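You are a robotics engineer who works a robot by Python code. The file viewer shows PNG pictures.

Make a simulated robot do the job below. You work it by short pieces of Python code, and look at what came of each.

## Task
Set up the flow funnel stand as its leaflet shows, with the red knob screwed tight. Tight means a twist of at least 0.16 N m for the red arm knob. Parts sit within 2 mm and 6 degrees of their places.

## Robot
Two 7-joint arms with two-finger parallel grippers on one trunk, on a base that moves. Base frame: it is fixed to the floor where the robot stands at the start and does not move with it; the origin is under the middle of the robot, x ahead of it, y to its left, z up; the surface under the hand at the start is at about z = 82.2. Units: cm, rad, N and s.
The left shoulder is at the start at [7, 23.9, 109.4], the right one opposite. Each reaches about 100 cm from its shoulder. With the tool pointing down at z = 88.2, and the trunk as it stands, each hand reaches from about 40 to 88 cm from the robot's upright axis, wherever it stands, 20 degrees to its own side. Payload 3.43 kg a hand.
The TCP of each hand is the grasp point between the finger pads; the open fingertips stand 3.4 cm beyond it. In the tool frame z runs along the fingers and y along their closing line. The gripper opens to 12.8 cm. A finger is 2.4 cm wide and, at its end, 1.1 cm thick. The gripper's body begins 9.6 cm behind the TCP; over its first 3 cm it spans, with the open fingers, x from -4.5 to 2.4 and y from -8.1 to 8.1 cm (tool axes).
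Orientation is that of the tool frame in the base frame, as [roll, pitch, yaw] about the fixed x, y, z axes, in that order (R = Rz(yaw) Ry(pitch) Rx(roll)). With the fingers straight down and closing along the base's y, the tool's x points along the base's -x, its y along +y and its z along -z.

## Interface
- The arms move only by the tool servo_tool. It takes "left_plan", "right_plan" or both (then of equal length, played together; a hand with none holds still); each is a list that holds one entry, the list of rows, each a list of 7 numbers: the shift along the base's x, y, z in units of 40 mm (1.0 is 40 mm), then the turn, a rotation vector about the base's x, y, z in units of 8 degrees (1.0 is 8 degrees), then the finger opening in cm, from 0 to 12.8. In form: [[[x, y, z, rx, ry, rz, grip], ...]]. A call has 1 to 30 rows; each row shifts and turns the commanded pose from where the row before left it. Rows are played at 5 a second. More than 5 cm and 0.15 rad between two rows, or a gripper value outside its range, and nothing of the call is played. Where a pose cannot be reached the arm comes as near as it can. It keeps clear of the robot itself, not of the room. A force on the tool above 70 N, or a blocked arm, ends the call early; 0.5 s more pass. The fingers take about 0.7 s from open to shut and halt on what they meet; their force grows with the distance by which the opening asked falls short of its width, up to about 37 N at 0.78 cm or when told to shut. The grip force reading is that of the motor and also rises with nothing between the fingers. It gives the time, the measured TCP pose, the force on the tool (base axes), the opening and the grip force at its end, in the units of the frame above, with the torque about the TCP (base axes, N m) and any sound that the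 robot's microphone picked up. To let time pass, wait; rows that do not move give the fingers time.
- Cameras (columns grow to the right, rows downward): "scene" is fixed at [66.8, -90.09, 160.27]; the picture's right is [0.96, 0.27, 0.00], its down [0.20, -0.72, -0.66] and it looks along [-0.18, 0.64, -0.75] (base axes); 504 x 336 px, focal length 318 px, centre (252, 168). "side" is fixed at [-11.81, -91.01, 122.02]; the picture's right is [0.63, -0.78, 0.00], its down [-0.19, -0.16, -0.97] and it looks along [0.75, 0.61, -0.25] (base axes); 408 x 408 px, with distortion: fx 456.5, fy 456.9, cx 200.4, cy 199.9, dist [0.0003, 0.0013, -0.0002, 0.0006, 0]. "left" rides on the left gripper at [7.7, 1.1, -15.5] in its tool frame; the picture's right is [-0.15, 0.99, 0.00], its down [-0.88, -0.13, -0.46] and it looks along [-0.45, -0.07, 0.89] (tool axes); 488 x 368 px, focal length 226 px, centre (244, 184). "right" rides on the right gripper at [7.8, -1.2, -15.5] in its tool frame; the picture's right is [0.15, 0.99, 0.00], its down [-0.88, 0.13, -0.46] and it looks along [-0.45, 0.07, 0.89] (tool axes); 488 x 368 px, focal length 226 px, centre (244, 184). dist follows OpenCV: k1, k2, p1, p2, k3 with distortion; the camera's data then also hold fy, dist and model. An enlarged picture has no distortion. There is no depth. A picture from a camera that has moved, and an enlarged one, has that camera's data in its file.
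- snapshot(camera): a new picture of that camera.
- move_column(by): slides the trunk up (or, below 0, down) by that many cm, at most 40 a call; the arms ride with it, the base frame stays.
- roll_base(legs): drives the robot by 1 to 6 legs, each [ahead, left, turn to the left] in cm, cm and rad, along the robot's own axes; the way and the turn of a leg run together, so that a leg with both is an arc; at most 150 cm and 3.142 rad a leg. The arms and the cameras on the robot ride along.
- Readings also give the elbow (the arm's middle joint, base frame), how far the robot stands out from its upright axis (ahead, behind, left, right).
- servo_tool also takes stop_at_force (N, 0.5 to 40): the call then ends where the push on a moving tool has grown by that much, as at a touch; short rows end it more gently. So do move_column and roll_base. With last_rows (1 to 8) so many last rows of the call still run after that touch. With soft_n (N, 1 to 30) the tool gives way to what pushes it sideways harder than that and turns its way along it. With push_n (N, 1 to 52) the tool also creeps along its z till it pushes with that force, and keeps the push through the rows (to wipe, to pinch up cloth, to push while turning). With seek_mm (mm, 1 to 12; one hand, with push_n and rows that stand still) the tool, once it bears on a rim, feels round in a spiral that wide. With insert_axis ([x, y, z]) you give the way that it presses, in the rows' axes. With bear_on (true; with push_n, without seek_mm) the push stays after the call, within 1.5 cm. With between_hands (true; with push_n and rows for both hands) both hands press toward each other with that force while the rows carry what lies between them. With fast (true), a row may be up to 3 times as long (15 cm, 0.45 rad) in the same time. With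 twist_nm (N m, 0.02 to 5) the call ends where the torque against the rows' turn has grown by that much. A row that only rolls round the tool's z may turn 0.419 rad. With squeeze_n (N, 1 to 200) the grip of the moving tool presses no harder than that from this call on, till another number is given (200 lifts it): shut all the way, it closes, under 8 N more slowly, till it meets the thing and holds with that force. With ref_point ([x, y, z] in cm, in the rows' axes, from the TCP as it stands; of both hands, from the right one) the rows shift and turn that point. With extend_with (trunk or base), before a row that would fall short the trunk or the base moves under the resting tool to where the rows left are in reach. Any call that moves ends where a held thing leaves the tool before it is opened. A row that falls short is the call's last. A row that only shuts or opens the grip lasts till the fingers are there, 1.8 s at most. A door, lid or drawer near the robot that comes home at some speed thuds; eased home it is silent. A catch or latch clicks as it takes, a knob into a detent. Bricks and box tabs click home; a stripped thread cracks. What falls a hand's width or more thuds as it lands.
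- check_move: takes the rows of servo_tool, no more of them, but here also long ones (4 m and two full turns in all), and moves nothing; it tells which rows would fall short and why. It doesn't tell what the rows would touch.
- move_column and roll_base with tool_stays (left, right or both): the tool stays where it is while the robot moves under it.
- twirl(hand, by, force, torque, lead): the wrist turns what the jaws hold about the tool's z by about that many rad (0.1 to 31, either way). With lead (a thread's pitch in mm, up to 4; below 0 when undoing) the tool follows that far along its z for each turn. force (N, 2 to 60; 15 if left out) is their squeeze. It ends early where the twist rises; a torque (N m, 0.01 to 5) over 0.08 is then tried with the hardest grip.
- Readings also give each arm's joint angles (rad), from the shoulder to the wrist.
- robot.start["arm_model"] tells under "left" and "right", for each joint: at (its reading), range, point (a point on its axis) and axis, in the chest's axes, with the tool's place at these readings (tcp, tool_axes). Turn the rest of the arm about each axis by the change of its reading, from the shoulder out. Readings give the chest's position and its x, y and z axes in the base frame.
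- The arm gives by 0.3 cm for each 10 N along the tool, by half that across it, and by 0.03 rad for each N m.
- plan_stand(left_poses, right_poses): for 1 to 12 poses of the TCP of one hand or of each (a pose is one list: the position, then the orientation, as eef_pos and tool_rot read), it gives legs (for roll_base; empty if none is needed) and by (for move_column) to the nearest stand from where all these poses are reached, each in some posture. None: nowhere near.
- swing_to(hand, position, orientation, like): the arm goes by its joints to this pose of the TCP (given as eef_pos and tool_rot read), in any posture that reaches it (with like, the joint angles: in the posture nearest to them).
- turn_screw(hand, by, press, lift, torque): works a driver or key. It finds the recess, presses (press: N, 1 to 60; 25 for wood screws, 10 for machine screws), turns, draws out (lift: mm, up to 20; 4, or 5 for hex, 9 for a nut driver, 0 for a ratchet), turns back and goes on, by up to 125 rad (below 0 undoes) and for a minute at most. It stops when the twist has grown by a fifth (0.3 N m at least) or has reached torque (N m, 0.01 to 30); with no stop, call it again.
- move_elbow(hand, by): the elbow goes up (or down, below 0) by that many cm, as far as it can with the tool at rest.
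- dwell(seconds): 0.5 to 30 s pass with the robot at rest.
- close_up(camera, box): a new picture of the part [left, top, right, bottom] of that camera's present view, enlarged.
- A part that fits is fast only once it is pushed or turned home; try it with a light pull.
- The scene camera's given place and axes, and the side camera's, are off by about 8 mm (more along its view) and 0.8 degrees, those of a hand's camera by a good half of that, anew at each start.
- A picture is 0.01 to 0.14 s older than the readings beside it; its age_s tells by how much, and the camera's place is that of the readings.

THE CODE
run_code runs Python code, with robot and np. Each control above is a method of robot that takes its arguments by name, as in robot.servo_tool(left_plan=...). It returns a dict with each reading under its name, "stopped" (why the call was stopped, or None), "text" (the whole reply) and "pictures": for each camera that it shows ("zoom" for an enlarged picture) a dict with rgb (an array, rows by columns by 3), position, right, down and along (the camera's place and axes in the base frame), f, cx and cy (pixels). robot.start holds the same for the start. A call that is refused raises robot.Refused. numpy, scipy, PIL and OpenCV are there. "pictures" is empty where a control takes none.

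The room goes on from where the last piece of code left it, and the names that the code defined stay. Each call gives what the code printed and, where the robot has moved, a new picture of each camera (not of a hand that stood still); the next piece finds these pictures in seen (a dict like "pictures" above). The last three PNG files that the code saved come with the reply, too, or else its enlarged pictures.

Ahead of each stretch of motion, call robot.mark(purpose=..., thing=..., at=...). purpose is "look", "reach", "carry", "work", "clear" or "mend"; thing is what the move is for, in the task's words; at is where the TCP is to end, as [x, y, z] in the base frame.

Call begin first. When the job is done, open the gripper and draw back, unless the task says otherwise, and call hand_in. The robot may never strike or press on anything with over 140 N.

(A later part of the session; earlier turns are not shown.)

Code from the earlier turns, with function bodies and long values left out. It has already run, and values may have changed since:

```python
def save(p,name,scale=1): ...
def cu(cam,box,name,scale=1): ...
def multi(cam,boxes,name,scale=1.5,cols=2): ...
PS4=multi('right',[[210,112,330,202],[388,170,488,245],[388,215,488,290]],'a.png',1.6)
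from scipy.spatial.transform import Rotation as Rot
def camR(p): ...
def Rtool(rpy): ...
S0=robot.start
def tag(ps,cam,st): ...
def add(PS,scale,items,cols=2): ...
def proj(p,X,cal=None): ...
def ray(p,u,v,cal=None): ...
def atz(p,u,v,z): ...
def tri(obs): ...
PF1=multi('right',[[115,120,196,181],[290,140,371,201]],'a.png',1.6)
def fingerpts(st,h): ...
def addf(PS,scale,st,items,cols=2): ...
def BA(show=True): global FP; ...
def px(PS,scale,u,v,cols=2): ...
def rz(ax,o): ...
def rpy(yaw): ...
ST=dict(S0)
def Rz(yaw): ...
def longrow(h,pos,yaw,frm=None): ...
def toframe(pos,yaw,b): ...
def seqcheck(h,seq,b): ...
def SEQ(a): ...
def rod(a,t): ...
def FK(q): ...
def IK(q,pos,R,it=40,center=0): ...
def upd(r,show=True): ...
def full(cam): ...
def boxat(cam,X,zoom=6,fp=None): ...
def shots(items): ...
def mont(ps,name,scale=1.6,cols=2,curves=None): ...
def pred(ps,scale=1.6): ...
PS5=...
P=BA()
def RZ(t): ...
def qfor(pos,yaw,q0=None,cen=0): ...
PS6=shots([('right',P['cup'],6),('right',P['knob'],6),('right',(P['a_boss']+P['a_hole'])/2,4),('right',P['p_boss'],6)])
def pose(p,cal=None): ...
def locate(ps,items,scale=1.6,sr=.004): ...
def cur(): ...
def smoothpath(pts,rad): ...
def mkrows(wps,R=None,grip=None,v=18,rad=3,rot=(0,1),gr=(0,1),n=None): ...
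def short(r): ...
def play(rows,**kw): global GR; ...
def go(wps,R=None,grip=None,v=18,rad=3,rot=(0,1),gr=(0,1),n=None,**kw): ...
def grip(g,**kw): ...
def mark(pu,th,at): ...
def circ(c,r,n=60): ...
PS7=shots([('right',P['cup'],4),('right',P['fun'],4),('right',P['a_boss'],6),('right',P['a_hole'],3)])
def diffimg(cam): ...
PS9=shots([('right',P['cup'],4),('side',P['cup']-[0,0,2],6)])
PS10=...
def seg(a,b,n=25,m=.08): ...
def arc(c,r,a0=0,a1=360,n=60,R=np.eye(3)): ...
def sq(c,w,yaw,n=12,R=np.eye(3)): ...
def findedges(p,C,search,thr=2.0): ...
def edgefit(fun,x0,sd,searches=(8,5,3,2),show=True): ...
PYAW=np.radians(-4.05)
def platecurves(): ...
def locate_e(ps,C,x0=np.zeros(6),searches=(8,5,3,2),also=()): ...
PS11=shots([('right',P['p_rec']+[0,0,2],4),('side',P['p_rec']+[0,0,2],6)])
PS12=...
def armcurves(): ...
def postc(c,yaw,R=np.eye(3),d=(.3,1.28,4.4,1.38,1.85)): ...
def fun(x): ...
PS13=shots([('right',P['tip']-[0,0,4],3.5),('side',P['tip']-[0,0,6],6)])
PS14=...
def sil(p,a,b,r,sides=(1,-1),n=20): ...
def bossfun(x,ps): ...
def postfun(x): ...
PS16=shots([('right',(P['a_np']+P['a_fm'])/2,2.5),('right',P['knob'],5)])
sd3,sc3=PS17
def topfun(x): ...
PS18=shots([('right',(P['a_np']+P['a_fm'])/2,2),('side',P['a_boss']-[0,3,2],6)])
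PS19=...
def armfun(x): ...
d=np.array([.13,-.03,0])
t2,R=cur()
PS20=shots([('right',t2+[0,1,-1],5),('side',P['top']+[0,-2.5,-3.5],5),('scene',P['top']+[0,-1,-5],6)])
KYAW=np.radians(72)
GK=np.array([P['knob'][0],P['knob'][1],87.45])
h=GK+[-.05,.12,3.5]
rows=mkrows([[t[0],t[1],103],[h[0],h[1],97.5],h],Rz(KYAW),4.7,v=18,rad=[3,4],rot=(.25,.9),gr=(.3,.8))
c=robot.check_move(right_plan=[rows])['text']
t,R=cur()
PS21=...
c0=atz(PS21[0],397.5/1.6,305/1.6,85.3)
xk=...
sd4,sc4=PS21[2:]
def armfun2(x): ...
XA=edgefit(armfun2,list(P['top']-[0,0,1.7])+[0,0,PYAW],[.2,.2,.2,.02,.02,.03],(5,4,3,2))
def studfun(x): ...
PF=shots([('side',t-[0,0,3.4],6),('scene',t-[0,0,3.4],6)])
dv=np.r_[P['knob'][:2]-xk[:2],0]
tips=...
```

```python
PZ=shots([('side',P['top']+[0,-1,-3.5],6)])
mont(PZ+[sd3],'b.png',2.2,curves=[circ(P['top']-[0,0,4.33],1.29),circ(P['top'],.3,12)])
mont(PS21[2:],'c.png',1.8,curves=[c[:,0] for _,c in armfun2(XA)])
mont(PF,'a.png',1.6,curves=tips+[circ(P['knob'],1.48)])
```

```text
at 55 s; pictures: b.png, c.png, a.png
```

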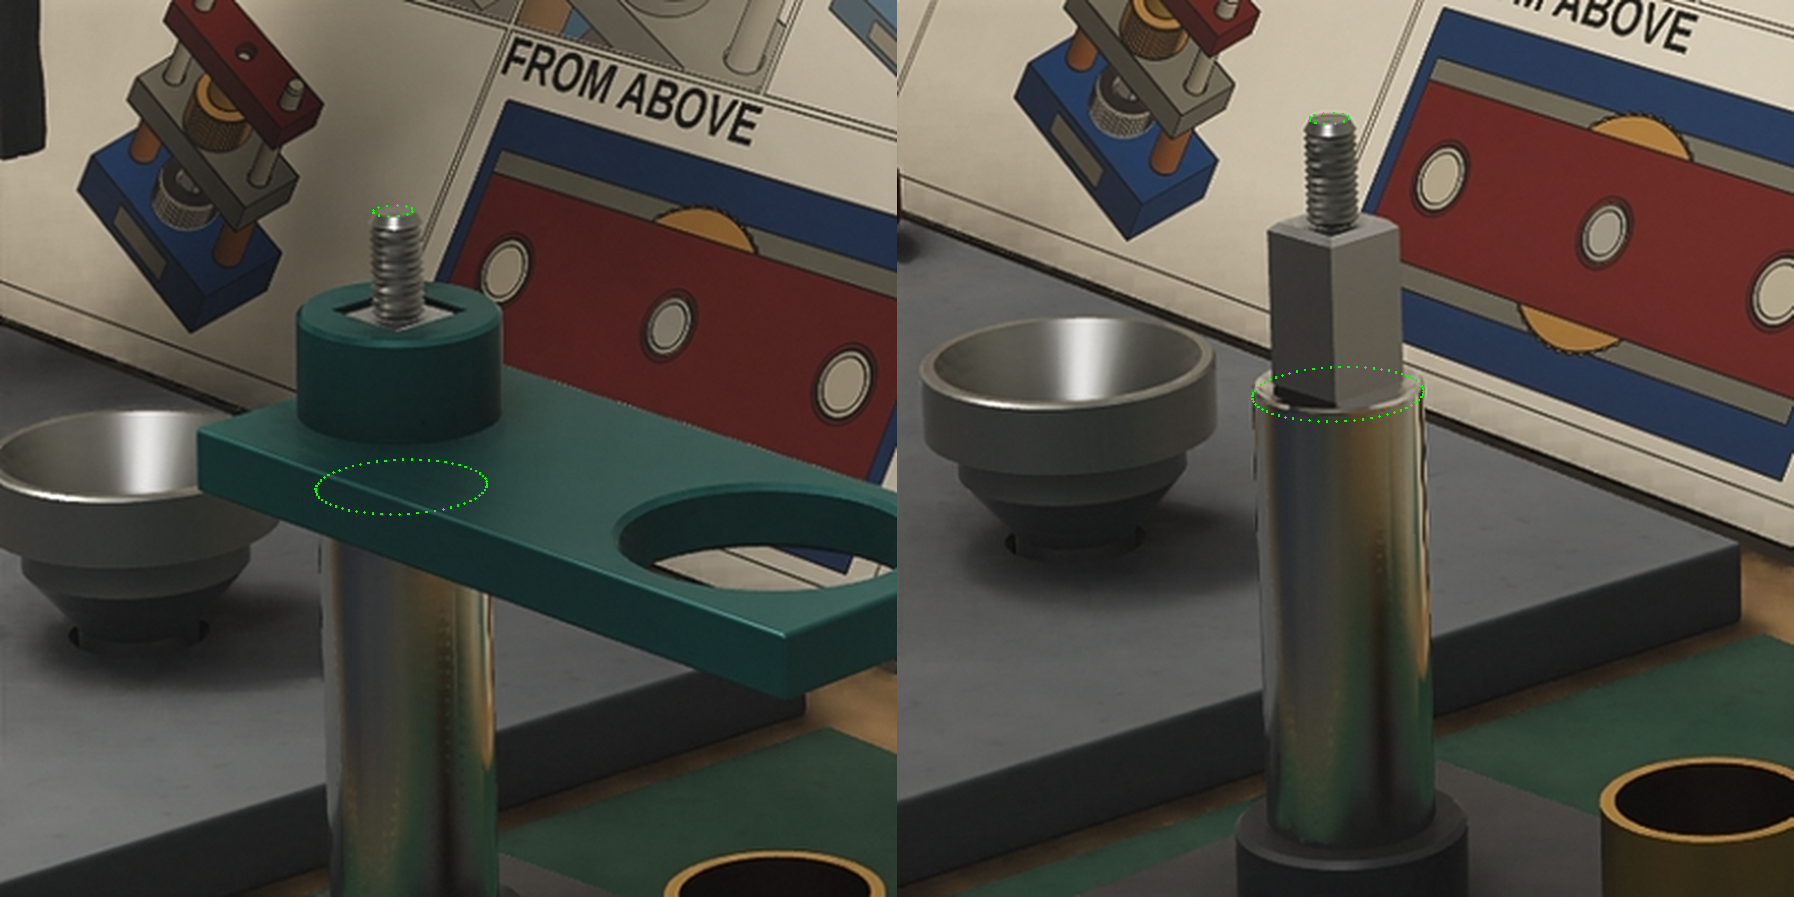

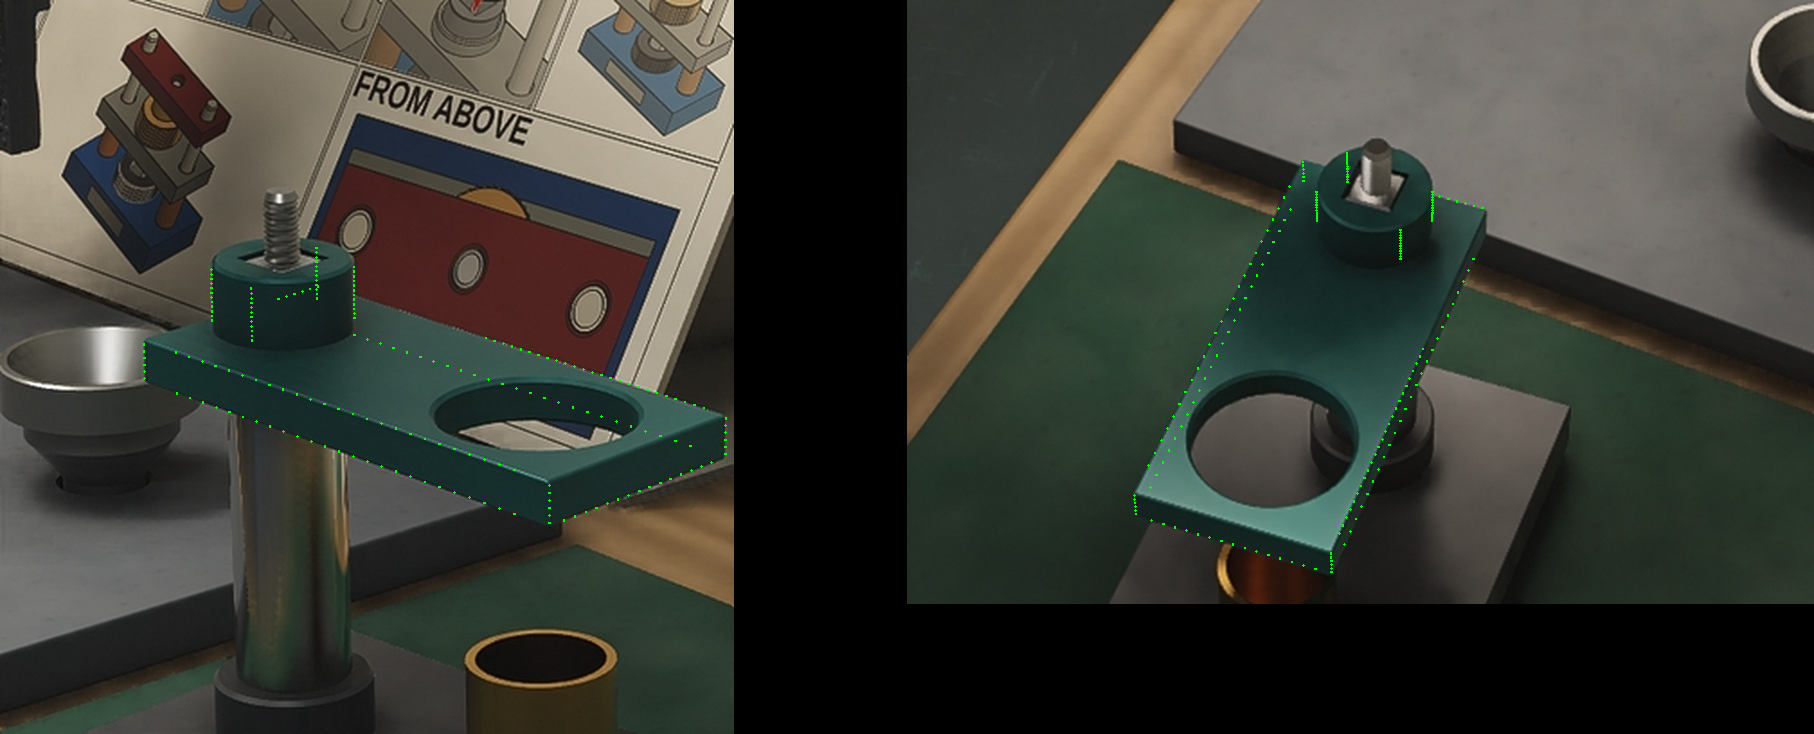

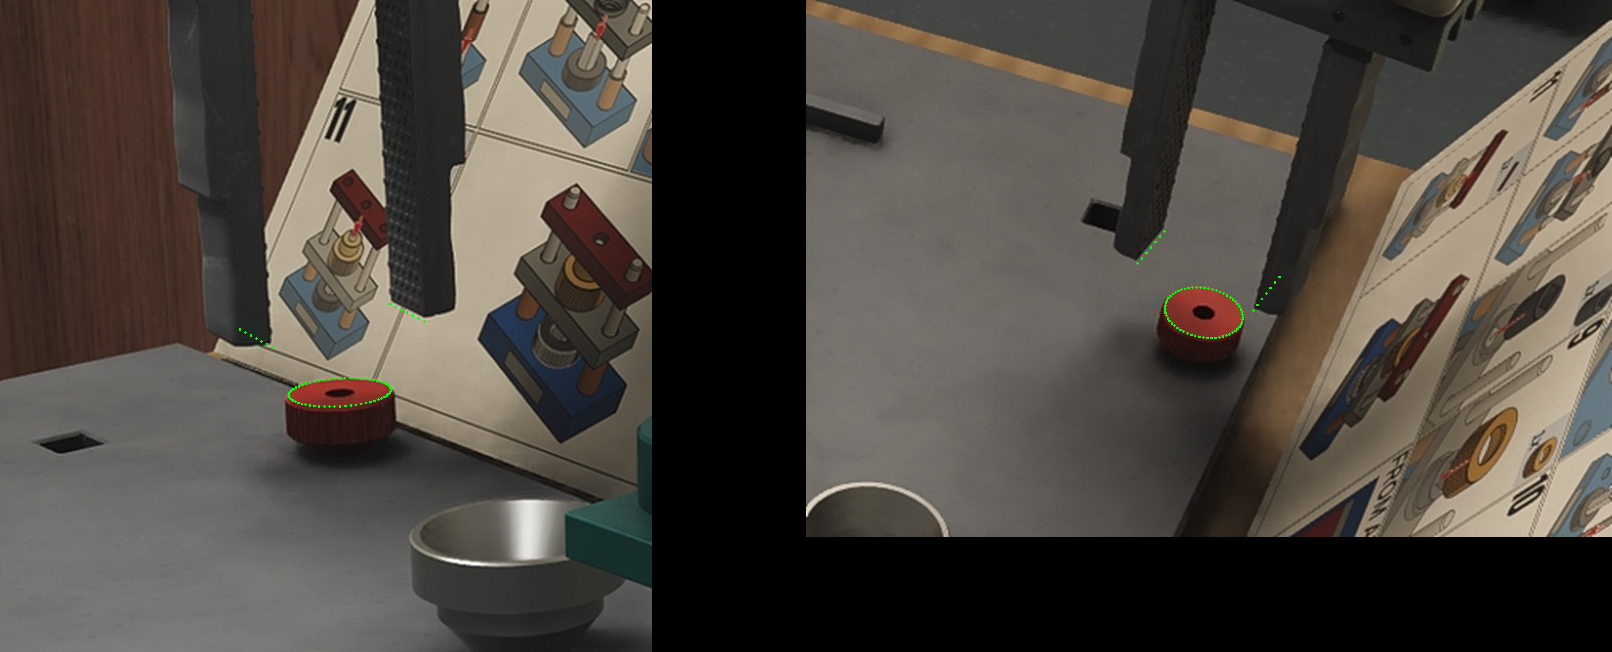

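```python
P['top']=np.array([51.785,-30.51,96.86])
g=t+[.245,.105,-3.45]
mark('reach','red arm knob',g)
r=go([g],Rz(KYAW),4.7,v=6)
t,R=cur()
PS22=shots([('right',P['knob'],4),('side',P['knob'],6),('scene',P['knob'],6)])
def knobfit(p,t,R):
    c=t+R@[0,0,2.15]
    x=edgefit(lambda x:[(p,np.concatenate([arc(x[:3],.43,n=30),arc(x[:3],1.505)]))],c,[.2,.2,.2],(10,6,3,2))
    return x,R.T@(x-t)
xk,kt=knobfit(PS22[0],t,R);print('knob in tool',kt)
dv=P['knob']-xk
tips=[seg(t+dv+R@[1.184,s*(ST['right_opening']/2+.063),3.4],t+dv+R@[-1.184,s*(ST['right_opening']/2+.063),3.4],7,0)[:,0] for s in(1,-1)]
PS22[0]['dv']=np.r_[dv,0,0,0]
mont(PS22,'a.png',1.6,curves=tips+[circ(P['knob'],1.505)])
```

```text
time_s: 56.0
right_eef_pos: [71.77, 3.8, 87.49]
right_tool_rot: [-3.138, -0.001, -1.888]
right_force: [-0.9, 0.0, -0.3]
right_moment: [0.01, -0.02, 0.03]
right_opening: 4.63
right_grip_force: 0.0
right_joint angles: [1.377, 0.829, -1.576, 1.66, 1.419, -1.433, -0.312]
right joints allow a turn about the tool's z of: [3.316, -2.618]
fit [71.7074  3.6116 85.3109] sd [0.0043 0.0141 0.0333] n 90 med 0.02
knob in tool [0.19635667 0.00852426 2.17928479]
at 56 s; pictures: scene, right, side, a.png
```

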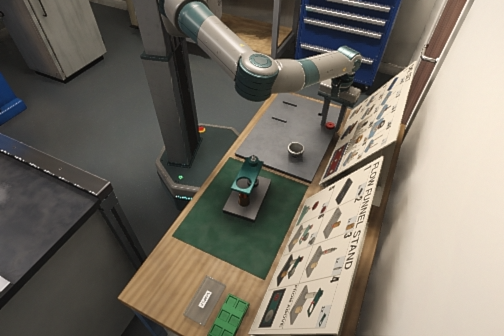

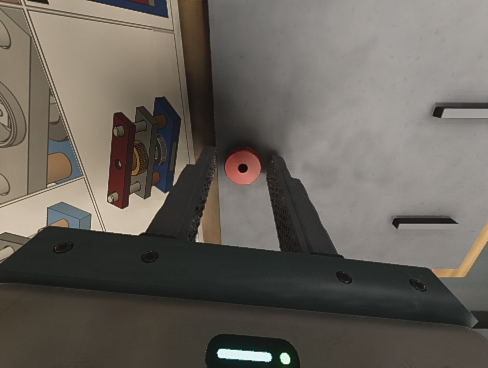

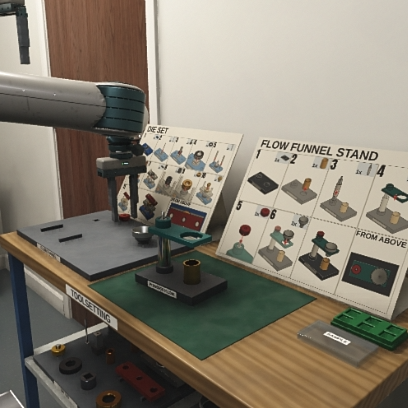

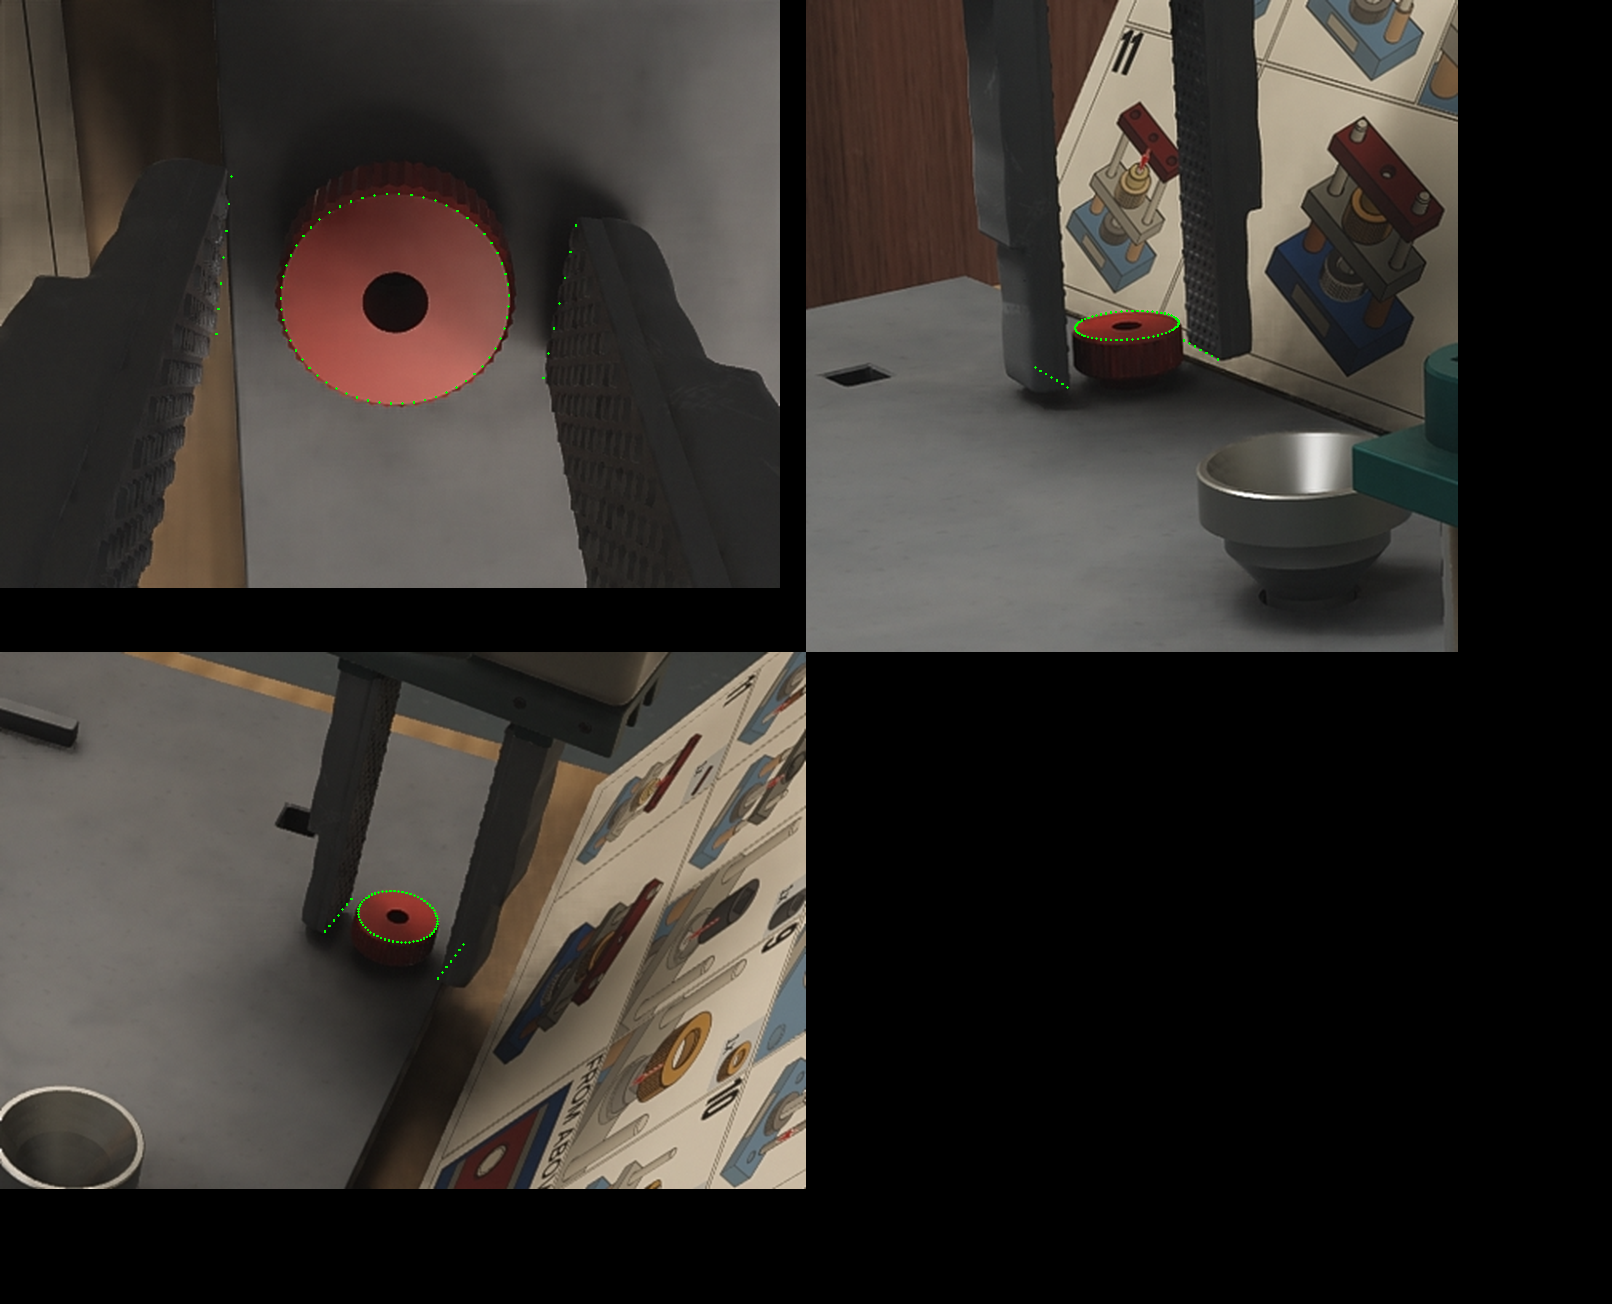

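```python
L=[PS4[0],PS5[0],PS6[0],PS7[0],PS9[0],PS10[0],PS11[0],PS12[0],PS13[0],PS14[0],PS16[0],PS18[0],PS19[0],PS20[0],PS21[0],PS22[0]]
A=[];B=[]
for p in L:
    Rt=Rtool(p['rot']);A.append(Rt.T@(np.array(p['position'])-p['tcp']));B.append(Rt.T@camR(p))
RM=Rot.from_matrix(B).mean().as_matrix();TM=np.mean(A,0)
for a,b in zip(A,B): print(np.round(a,2),np.round(Rot.from_matrix(b@RM.T).as_rotvec(),4))
print(TM,np.std(A,0))
# camera-in-tool as calibrated against the fingertips in the start picture
c_,R_=pose(PF1[0]);Rt=Rtool(S0['right_tool_rot']);CT=Rt.T@(c_-S0['right_eef_pos']);CR=Rt.T@R_
def toolpose(p):
    c,Rc=pose(p);Rt=Rc@CR.T;return c-Rt@CT,Rt
tt,Rt=toolpose(PS22[0]);print('knob in tool',Rt.T@(P['knob']-tt),tt)
tips=[seg(tt+Rt@[1.184,s*(ST['right_opening']/2+.063),3.4],tt+Rt@[-1.184,s*(ST['right_opening']/2+.063),3.4],7,0)[:,0] for s in(1,-1)]
mont(PS22,'a.png',1.6,curves=tips+[circ(P['knob'],1.505)])
```

```text
[  7.73  -1.14 -15.49] [-0.0009  0.0005 -0.0002]
[  7.7   -1.22 -15.48] [ 0.0021 -0.0021 -0.0019]
[  7.85  -0.95 -15.54] [0.0019 0.001  0.003 ]
[  7.67  -1.07 -15.58] [-0.0016 -0.0003 -0.0009]
[  7.83  -1.09 -15.56] [0.0019 0.0024 0.0006]
[  7.73  -1.13 -15.36] [-0.0013  0.003  -0.0015]
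[  7.84  -1.29 -15.54] [0.0016 0.001  0.0014]
[  7.79  -1.19 -15.63] [-0.0009 -0.002   0.0015]
[  7.83  -1.17 -15.39] [-0.0013 -0.0012 -0.0005]
[  7.82  -1.11 -15.54] [ 0.0014 -0.0001  0.0002]
[  7.67  -1.16 -15.55] [-0.0006 -0.0005 -0.0013]
[  7.83  -1.1  -15.58] [-0.0014  0.0017  0.0019]
[  7.62  -1.15 -15.49] [-0.0005  0.0004  0.0006]
[  7.77  -1.05 -15.43] [ 0.0009 -0.0009 -0.0001]
[  7.85  -1.1  -15.66] [-0.0002 -0.0028 -0.0008]
[  7.88  -1.2  -15.59] [-0.0009 -0.0002 -0.0021]
[  7.77535741  -1.1322209  -15.5260892 ] [0.07555401 0.07591705 0.08062497]
knob in tool [0.05292221 0.04825476 2.2820743 ] [71.7912759   3.56197819 87.58352875]
at 56 s; pictures: a.png
```

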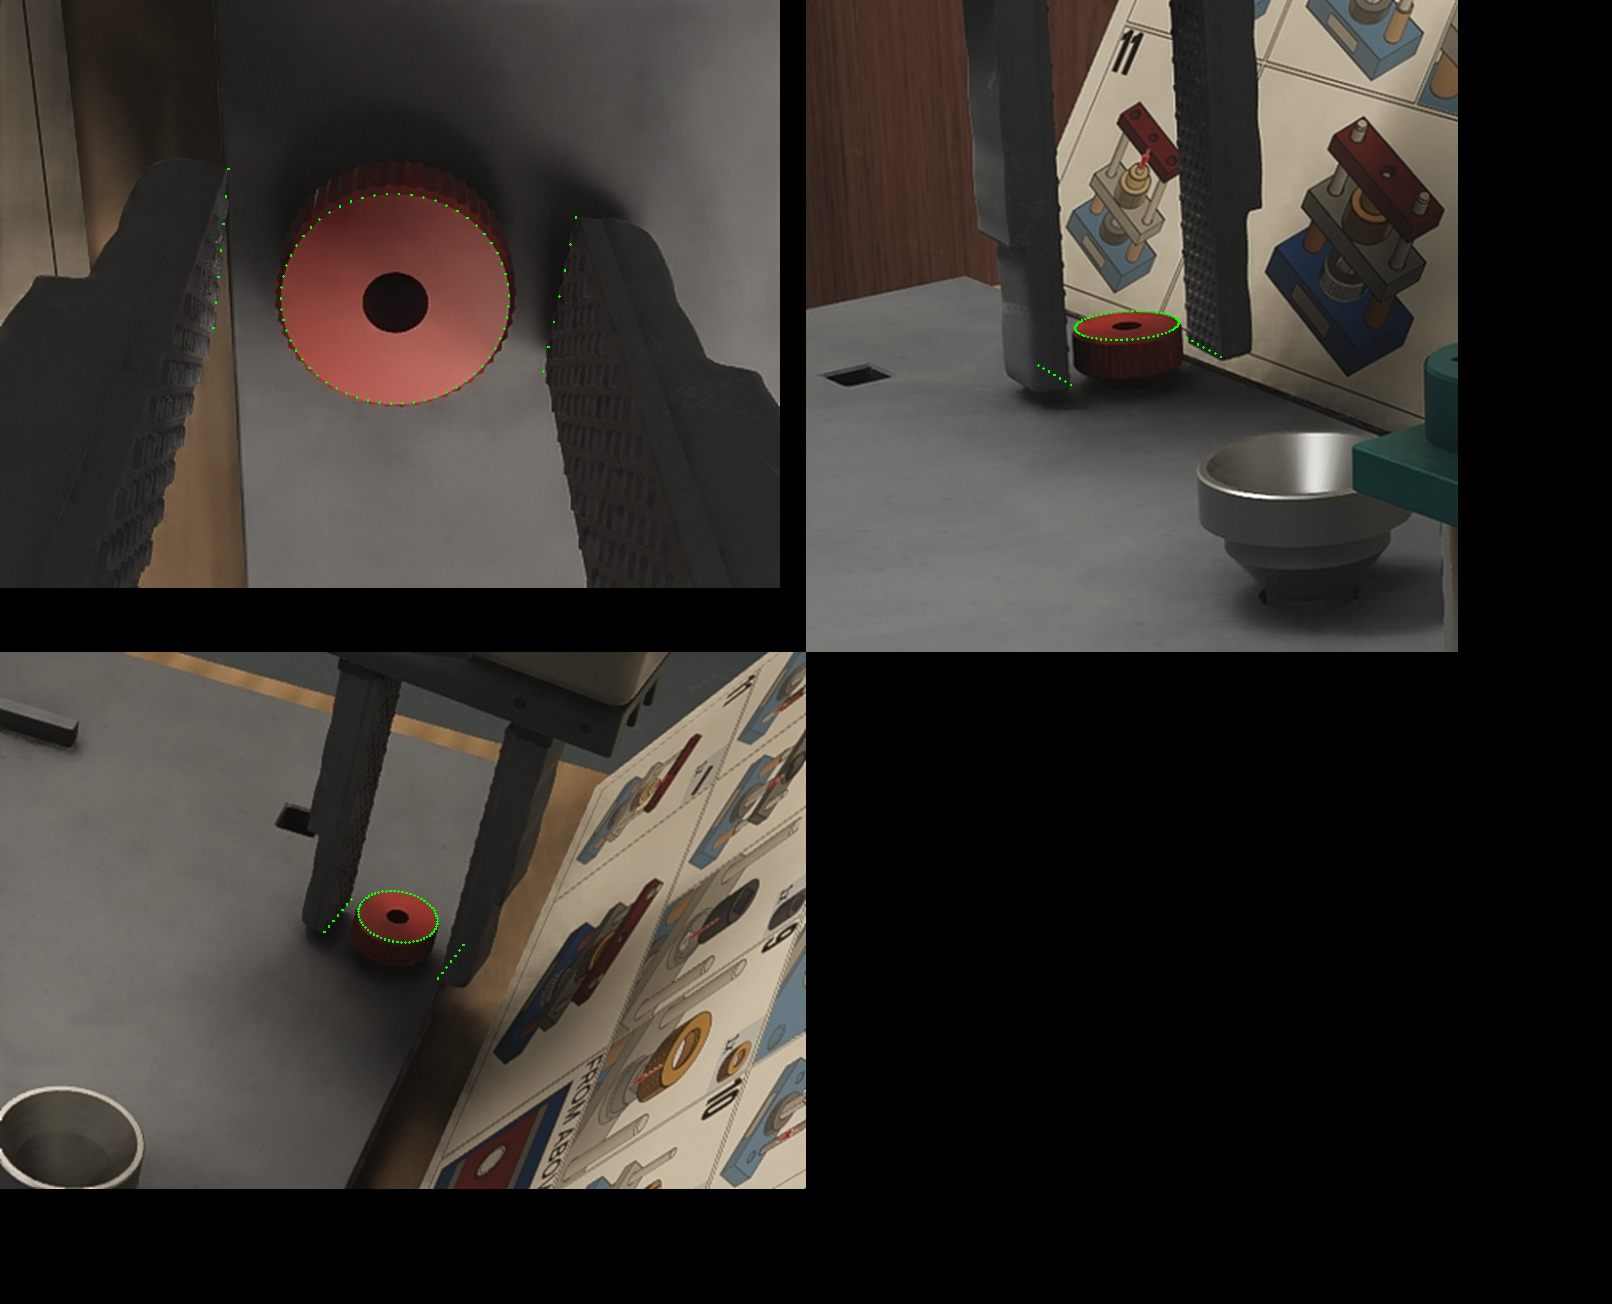

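```python
r=grip(0,squeeze_n=25)
if 2.8<r['right_opening']<3.4:
    h=np.array([P['top'][0]+.05,P['top'][1]+.12,101.4])
    mark('carry','red arm knob to the stud of the post',h)
    t,R=cur()
    rows=mkrows([[t[0],t[1],93],[h[0]+4,h[1]+7,103.3],[h[0],h[1],103.3],h],Rz(KYAW),v=17,rad=[3.5,4,1.5],rot=(.15,.85))
    c=robot.check_move(right_plan=[rows])['text'];print(c)
    if c.startswith('every'):
        r=play(rows)
        t,R=cur()
        PS23=shots([('right',t+[0,0,-3],5),('right',P['p_rec']+[0,2,4],2),('side',P['top']+[0,0,.5],6),('scene',P['top']+[0,0,0],6)])
        mont(PS23,'a.png')
```

```text
time_s: 57.2
right_eef_pos: [71.79, 3.81, 87.5]
right_tool_rot: [3.139, 0.0, -1.881]
right_force: [-0.3, 0.2, -0.4]
right_mean force: [-0.14, -0.03, 0.11]
right_moment: [0.02, 0.02, 0.0]
right_opening: 2.93
right_grip_force: 21.6
right_joint angles: [1.398, 0.827, -1.602, 1.658, 1.436, -1.421, -0.321]
right joints allow a turn about the tool's z of: [3.316, -2.618]
every row is in reach
time_s: 60.6
right_eef_pos: [51.89, -30.53, 101.35]
right_tool_rot: [-3.136, -0.001, -1.887]
right_force: [0.4, -0.6, -0.5]
right_moment: [0.01, -0.02, 0.01]
right_opening: 2.93
right_grip_force: 21.5
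right_joint angles: [1.534, 1.676, -1.459, 1.901, 1.592, -1.634, -0.929]
right joints allow a turn about the tool's z of: [3.84, -1.92]
at 61 s; pictures: scene, right, side, a.png
```

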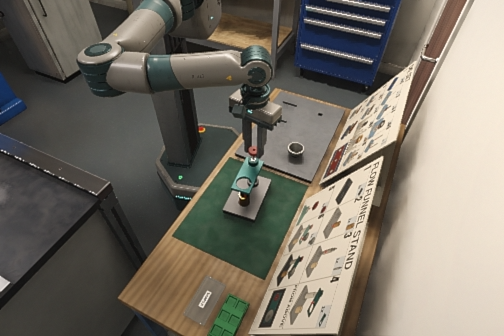

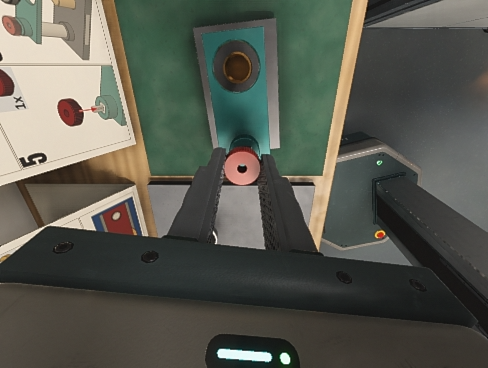

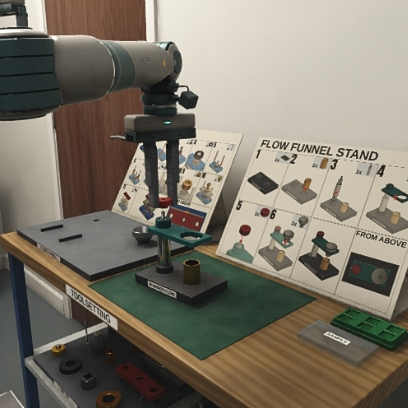

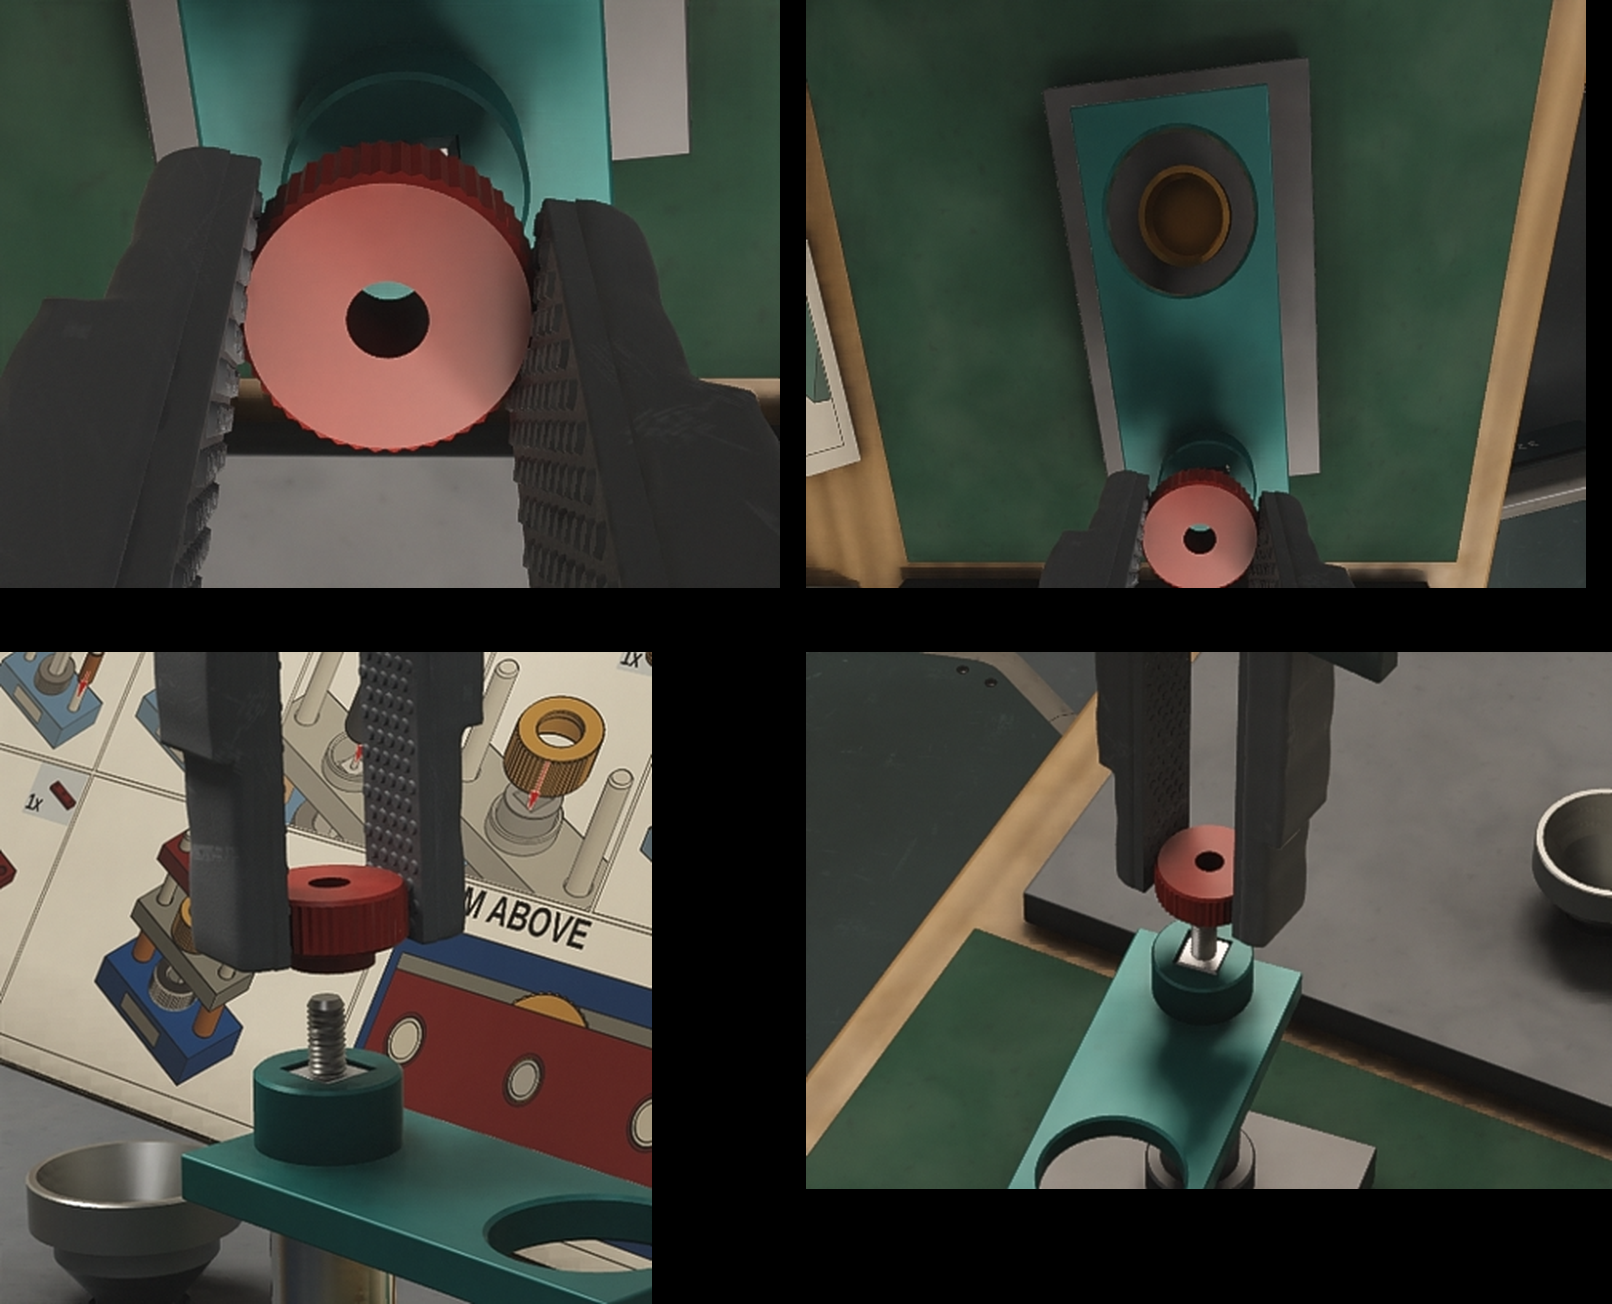

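```python
sd4,sc4=PS23[2:]
c0=tri([(sd4,329.5/1.6,(882.5-652)/1.6),(sc4,(1210-806)/1.6,(861.5-652)/1.6)]);print(c0)
def kfun(x):
    c=x[:3];z=np.array([0,0,1.])
    return [(sd4,np.concatenate([arc(c,.43,n=24),arc(c,1.5,-30,70,16)])),(sc4,np.concatenate([arc(c,.43,n=24),arc(c,1.51,80,190,20)]))]
XK=edgefit(kfun,c0,[.1]*3,(3,2))
def studfun(x):
    T_=np.r_[x[:2],96.86];z=np.array([0,0,1.])
    return [(sd4,sil(sd4,T_-z*.12,T_-z*1.0,x[2],n=20)),(sc4,sil(sc4,T_-z*.5,T_-z*1.3,x[3],n=12))]
XS=edgefit(studfun,list(P['top'][:2])+[.385,.39],[.1,.1,.02,.02],(3,2))
print('offset',XS[:2]-XK[:2],P['top']-XK)
p=PS23[0];tt,Rt=toolpose(p);xk,kt=knobfit(p,tt,Rt);print('knob in tool',kt,'cam tool tilt',Rot.from_matrix(Rt@Rz(KYAW).T).as_rotvec(),Rot.from_matrix(R@Rz(KYAW).T).as_rotvec())
DV=locate_e(PS23[:2],np.concatenate([platecurves()[:100],arc(P['cup'],1.588),arc(XK,.43),arc(XK,1.505)]),np.r_[XK-xk,0,0,0],(5,3,2))
tt,Rt=toolpose(p);print(tt,Rot.from_matrix(Rt@Rz(KYAW).T).as_rotvec())
mont(PS23[2:],'a.png',1.8,curves=[c[:,0] for _,c in kfun(XK)+studfun(XS)])
```

```text
[ 51.93210537 -30.5707096   99.2904064 ]
fit [ 51.9491 -30.6022  99.2937] sd [0.0126 0.0168 0.0078] n 84 med 0.2
fit [ 51.7642 -30.5095   0.3738   0.4033] sd [0.0129 0.0135 0.0052 0.0132] n 64 med 0.06
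offset [-0.18483243  0.09269928] [-0.16407539  0.09217284 -2.43367107]
fit [ 51.9058 -30.5708  99.1479] sd [0.0038 0.0118 0.0284] n 90 med 0.01
knob in tool [ 0.06084001 -0.00551754  2.15758145] cam tool tilt [-0.0040383  -0.00515461 -0.00228797] [-0.0026844  -0.00500717 -0.00204161]
fit [ 0.051  -0.0154  0.0925  0.0029  0.0014 -0.0021] sd [0.0033 0.0092 0.0189 0.0007 0.0005 0.0013] n 406 med 0.21
[ 51.9593749  -30.51778289 101.39787372] [-0.00117259 -0.00376314 -0.0043747 ]
at 61 s; pictures: a.png
```

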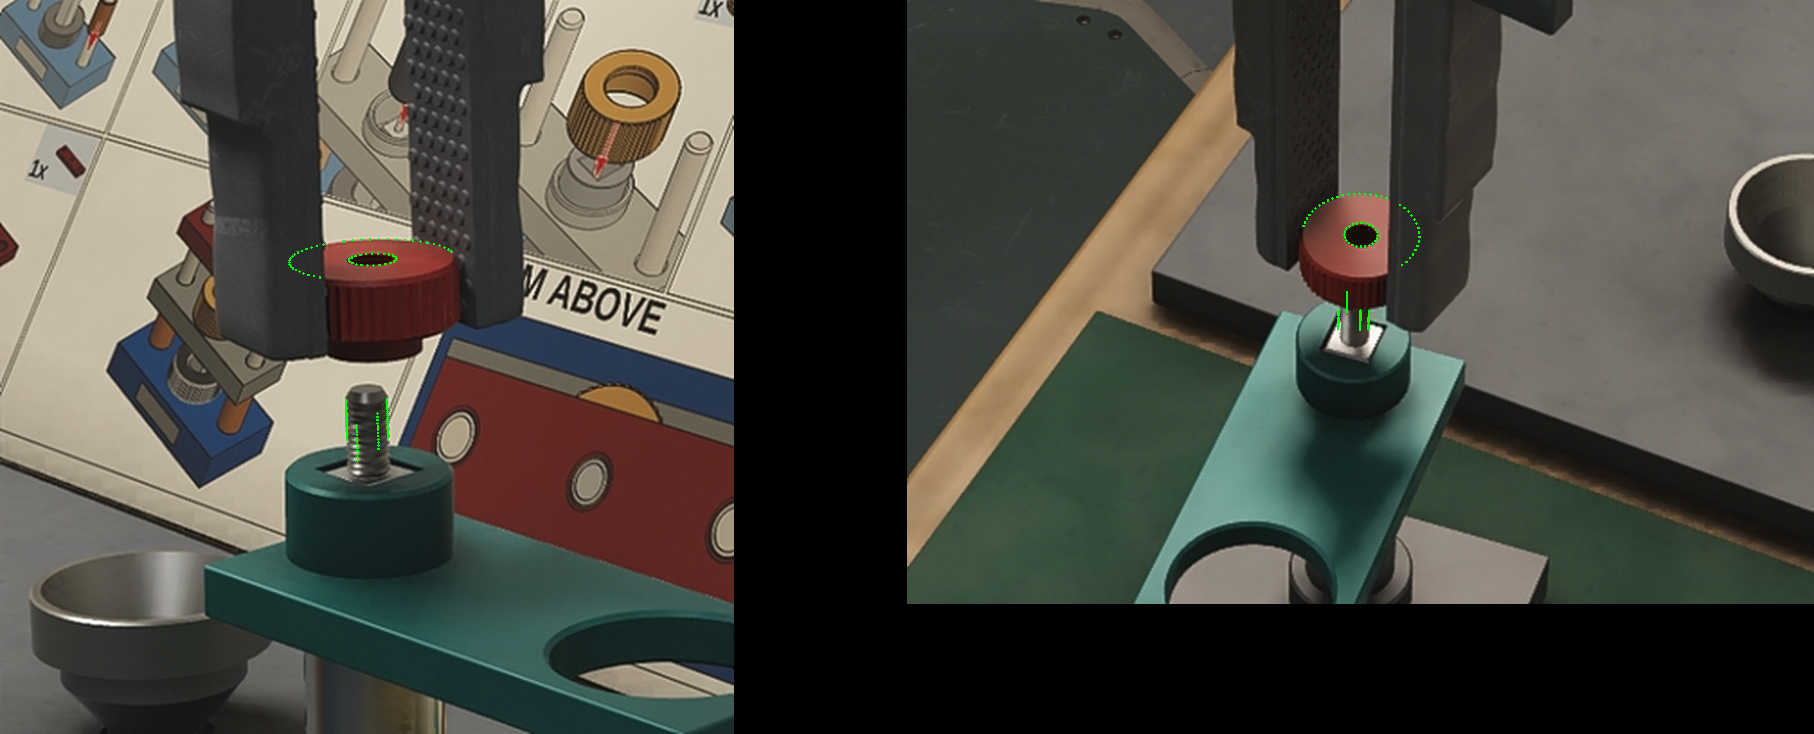

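```python
t,R=cur();TK0=t.copy()
d=np.array([-.17,.085,0])
mark('carry','red arm knob onto the stud',t+d+[0,0,-1.2])
rows=[[d[0]/4,d[1]/4,-.2/4,0,0,0,0]]+[[0,0,-.2/4,0,0,0,0]]*11
r=play([[float(a) for a in w] for w in rows],stop_at_force=4)
print(cur()[0]-t)
def knoblook(z0,name='a.png'):
    global sd4,sc4,XK,PSK
    t,R=cur()
    PSK=shots([('right',t+[0,0,-3],5),('right',P['p_rec']+[0,2,4],2),('side',P['top']+[0,0,-.5],6),('scene',P['top']+[0,-1,-4],6)])
    sd4,sc4=PSK[2:]
    XK=edgefit(kfun,[P['top'][0],P['top'][1],z0],[.05,.05,.2],(5,3,2))
    mont(PSK,name,curves=[circ(XK,1.505,30),platecurves()[:100:2,0]])
knoblook(XK[2]+cur()[0][2]-t[2])
```

```text
time_s: 63.3
right_eef_pos: [51.82, -30.29, 99.47]
right_tool_rot: [-3.136, -0.001, -1.885]
right_force: [0.2, 0.5, 0.6]
right_moment: [0.02, 0.06, 0.04]
right_opening: 2.9
right_grip_force: 21.0
right_joint angles: [1.504, 1.679, -1.48, 1.906, 1.58, -1.585, -0.929]
right joints allow a turn about the tool's z of: [3.84, -1.92]
stopped in row 11 (right hand): the force on the tool changed by as much as was asked; the commanded pose now lies on the row's line, as far along as the tool got
[-0.07  0.24 -1.88]
fit [ 51.8155 -30.5517  97.5495] sd [0.0122 0.016  0.008 ] n 84 med 0.21
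at 63 s; pictures: scene, right, side, a.png
```

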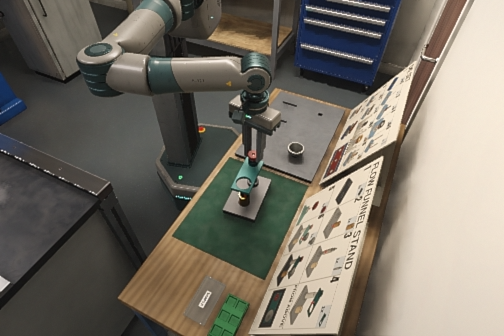

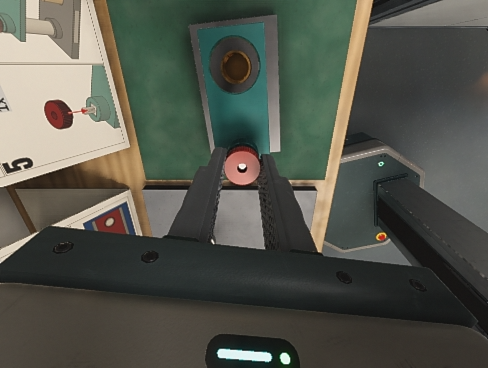

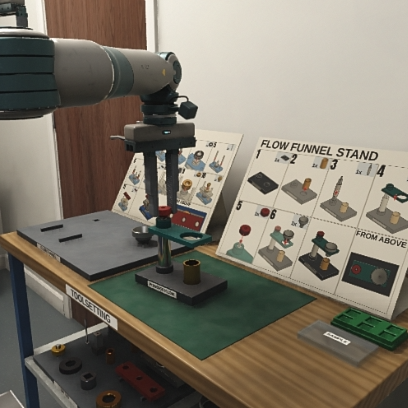

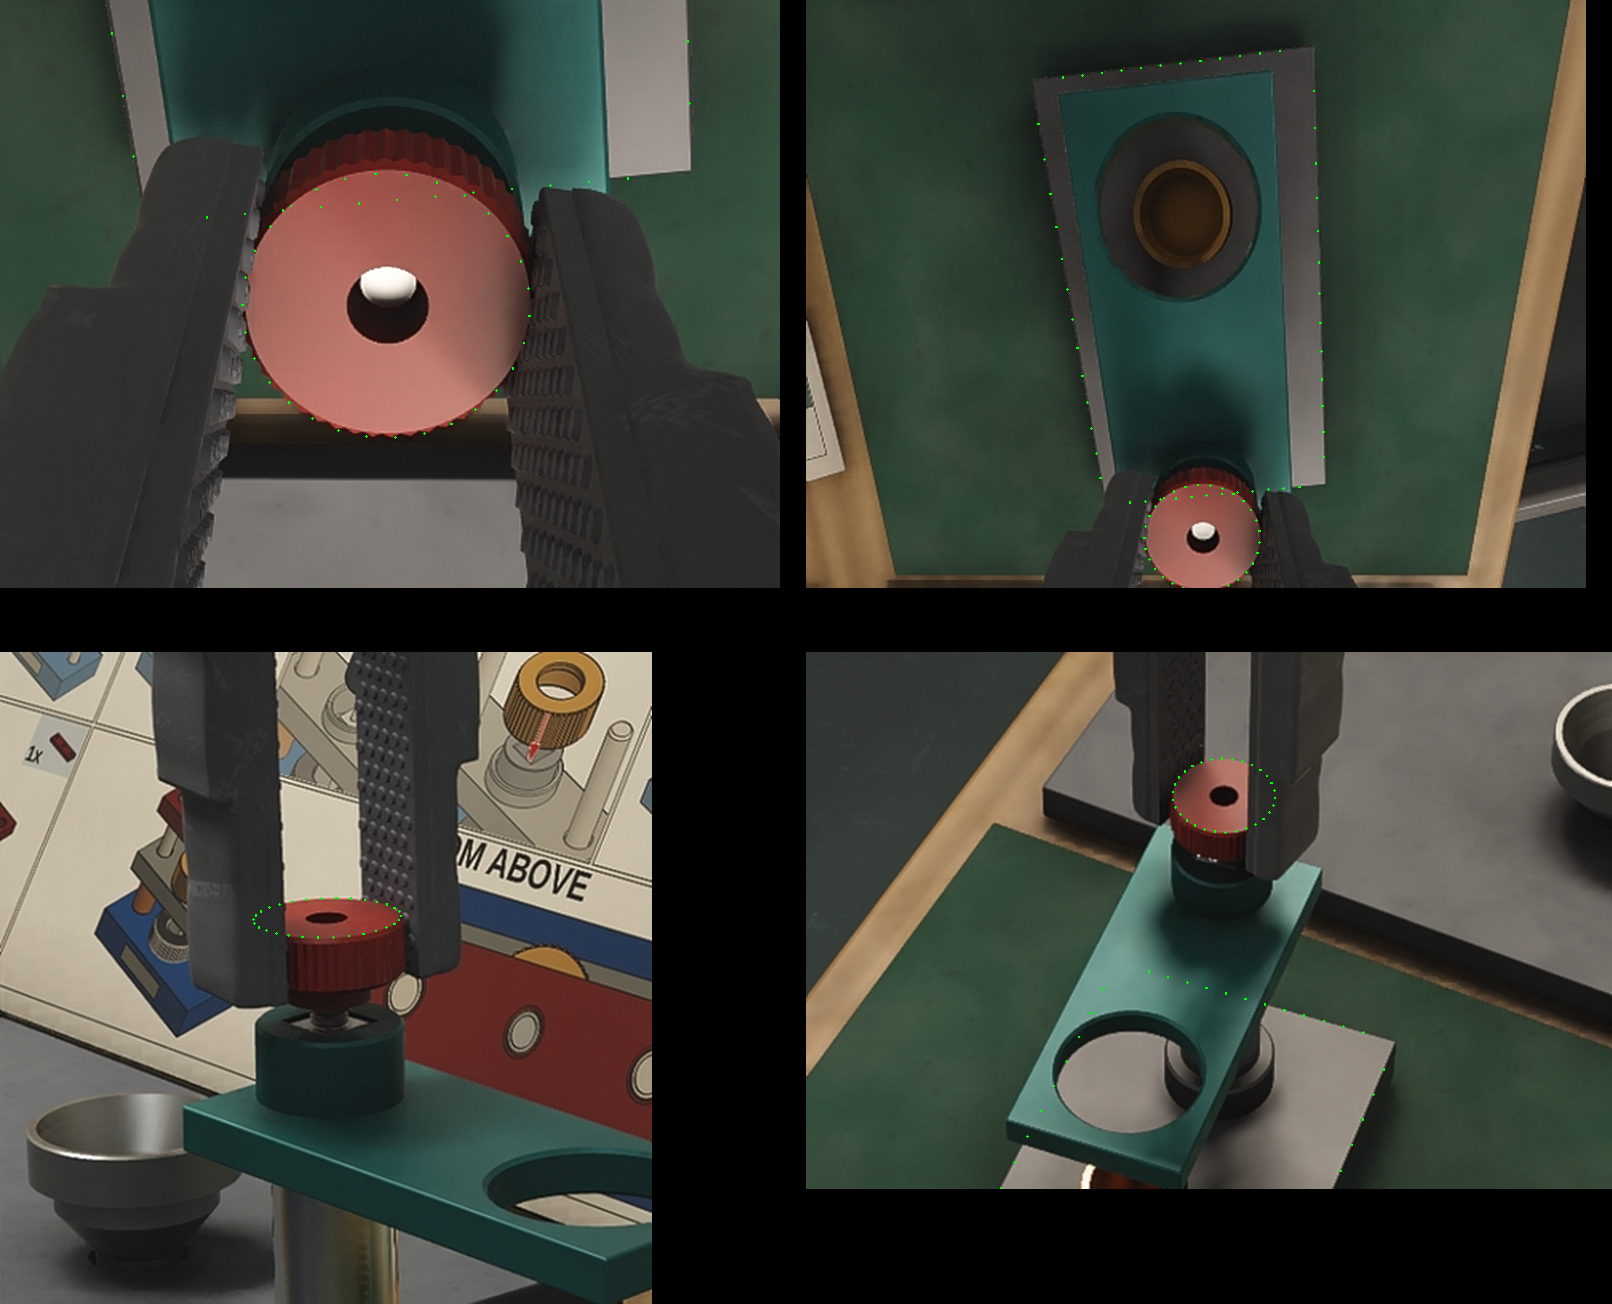

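```python
t,R=cur()
mark('work','red arm knob, start it on the thread',t-[0,0,.07])
w=np.array([.1,.2,.3]+[.36]*6+[.3,.2,.1]);print(w.sum())
z=R[:,2]
rows=[[0,0,0]+[float(a) for a in np.array([0,0,-1.])*k/np.radians(8)]+[0] for k in w]
try:
    r=play(rows,push_n=4,twist_nm=.15)
    knoblook(XK[2]-.06)
except robot.Refused as e: print('refused',e)
```

```text
3.36
time_s: 66.7
right_eef_pos: [51.86, -30.38, 99.49]
right_tool_rot: [-3.135, -0.001, 1.038]
right_force: [-0.8, 0.0, 3.6]
right_moment: [0.08, 0.18, 0.04]
right_opening: 2.9
right_grip_force: 20.8
right_joint angles: [1.323, 1.677, -1.321, 1.897, 1.599, -1.567, 2.426]
right joints allow a turn about the tool's z of: [0.524, -5.411]
fit [ 51.7837 -30.4345  97.4854] sd [0.0138 0.0178 0.0082] n 82 med 0.24
at 67 s; pictures: scene, right, side, a.png
```

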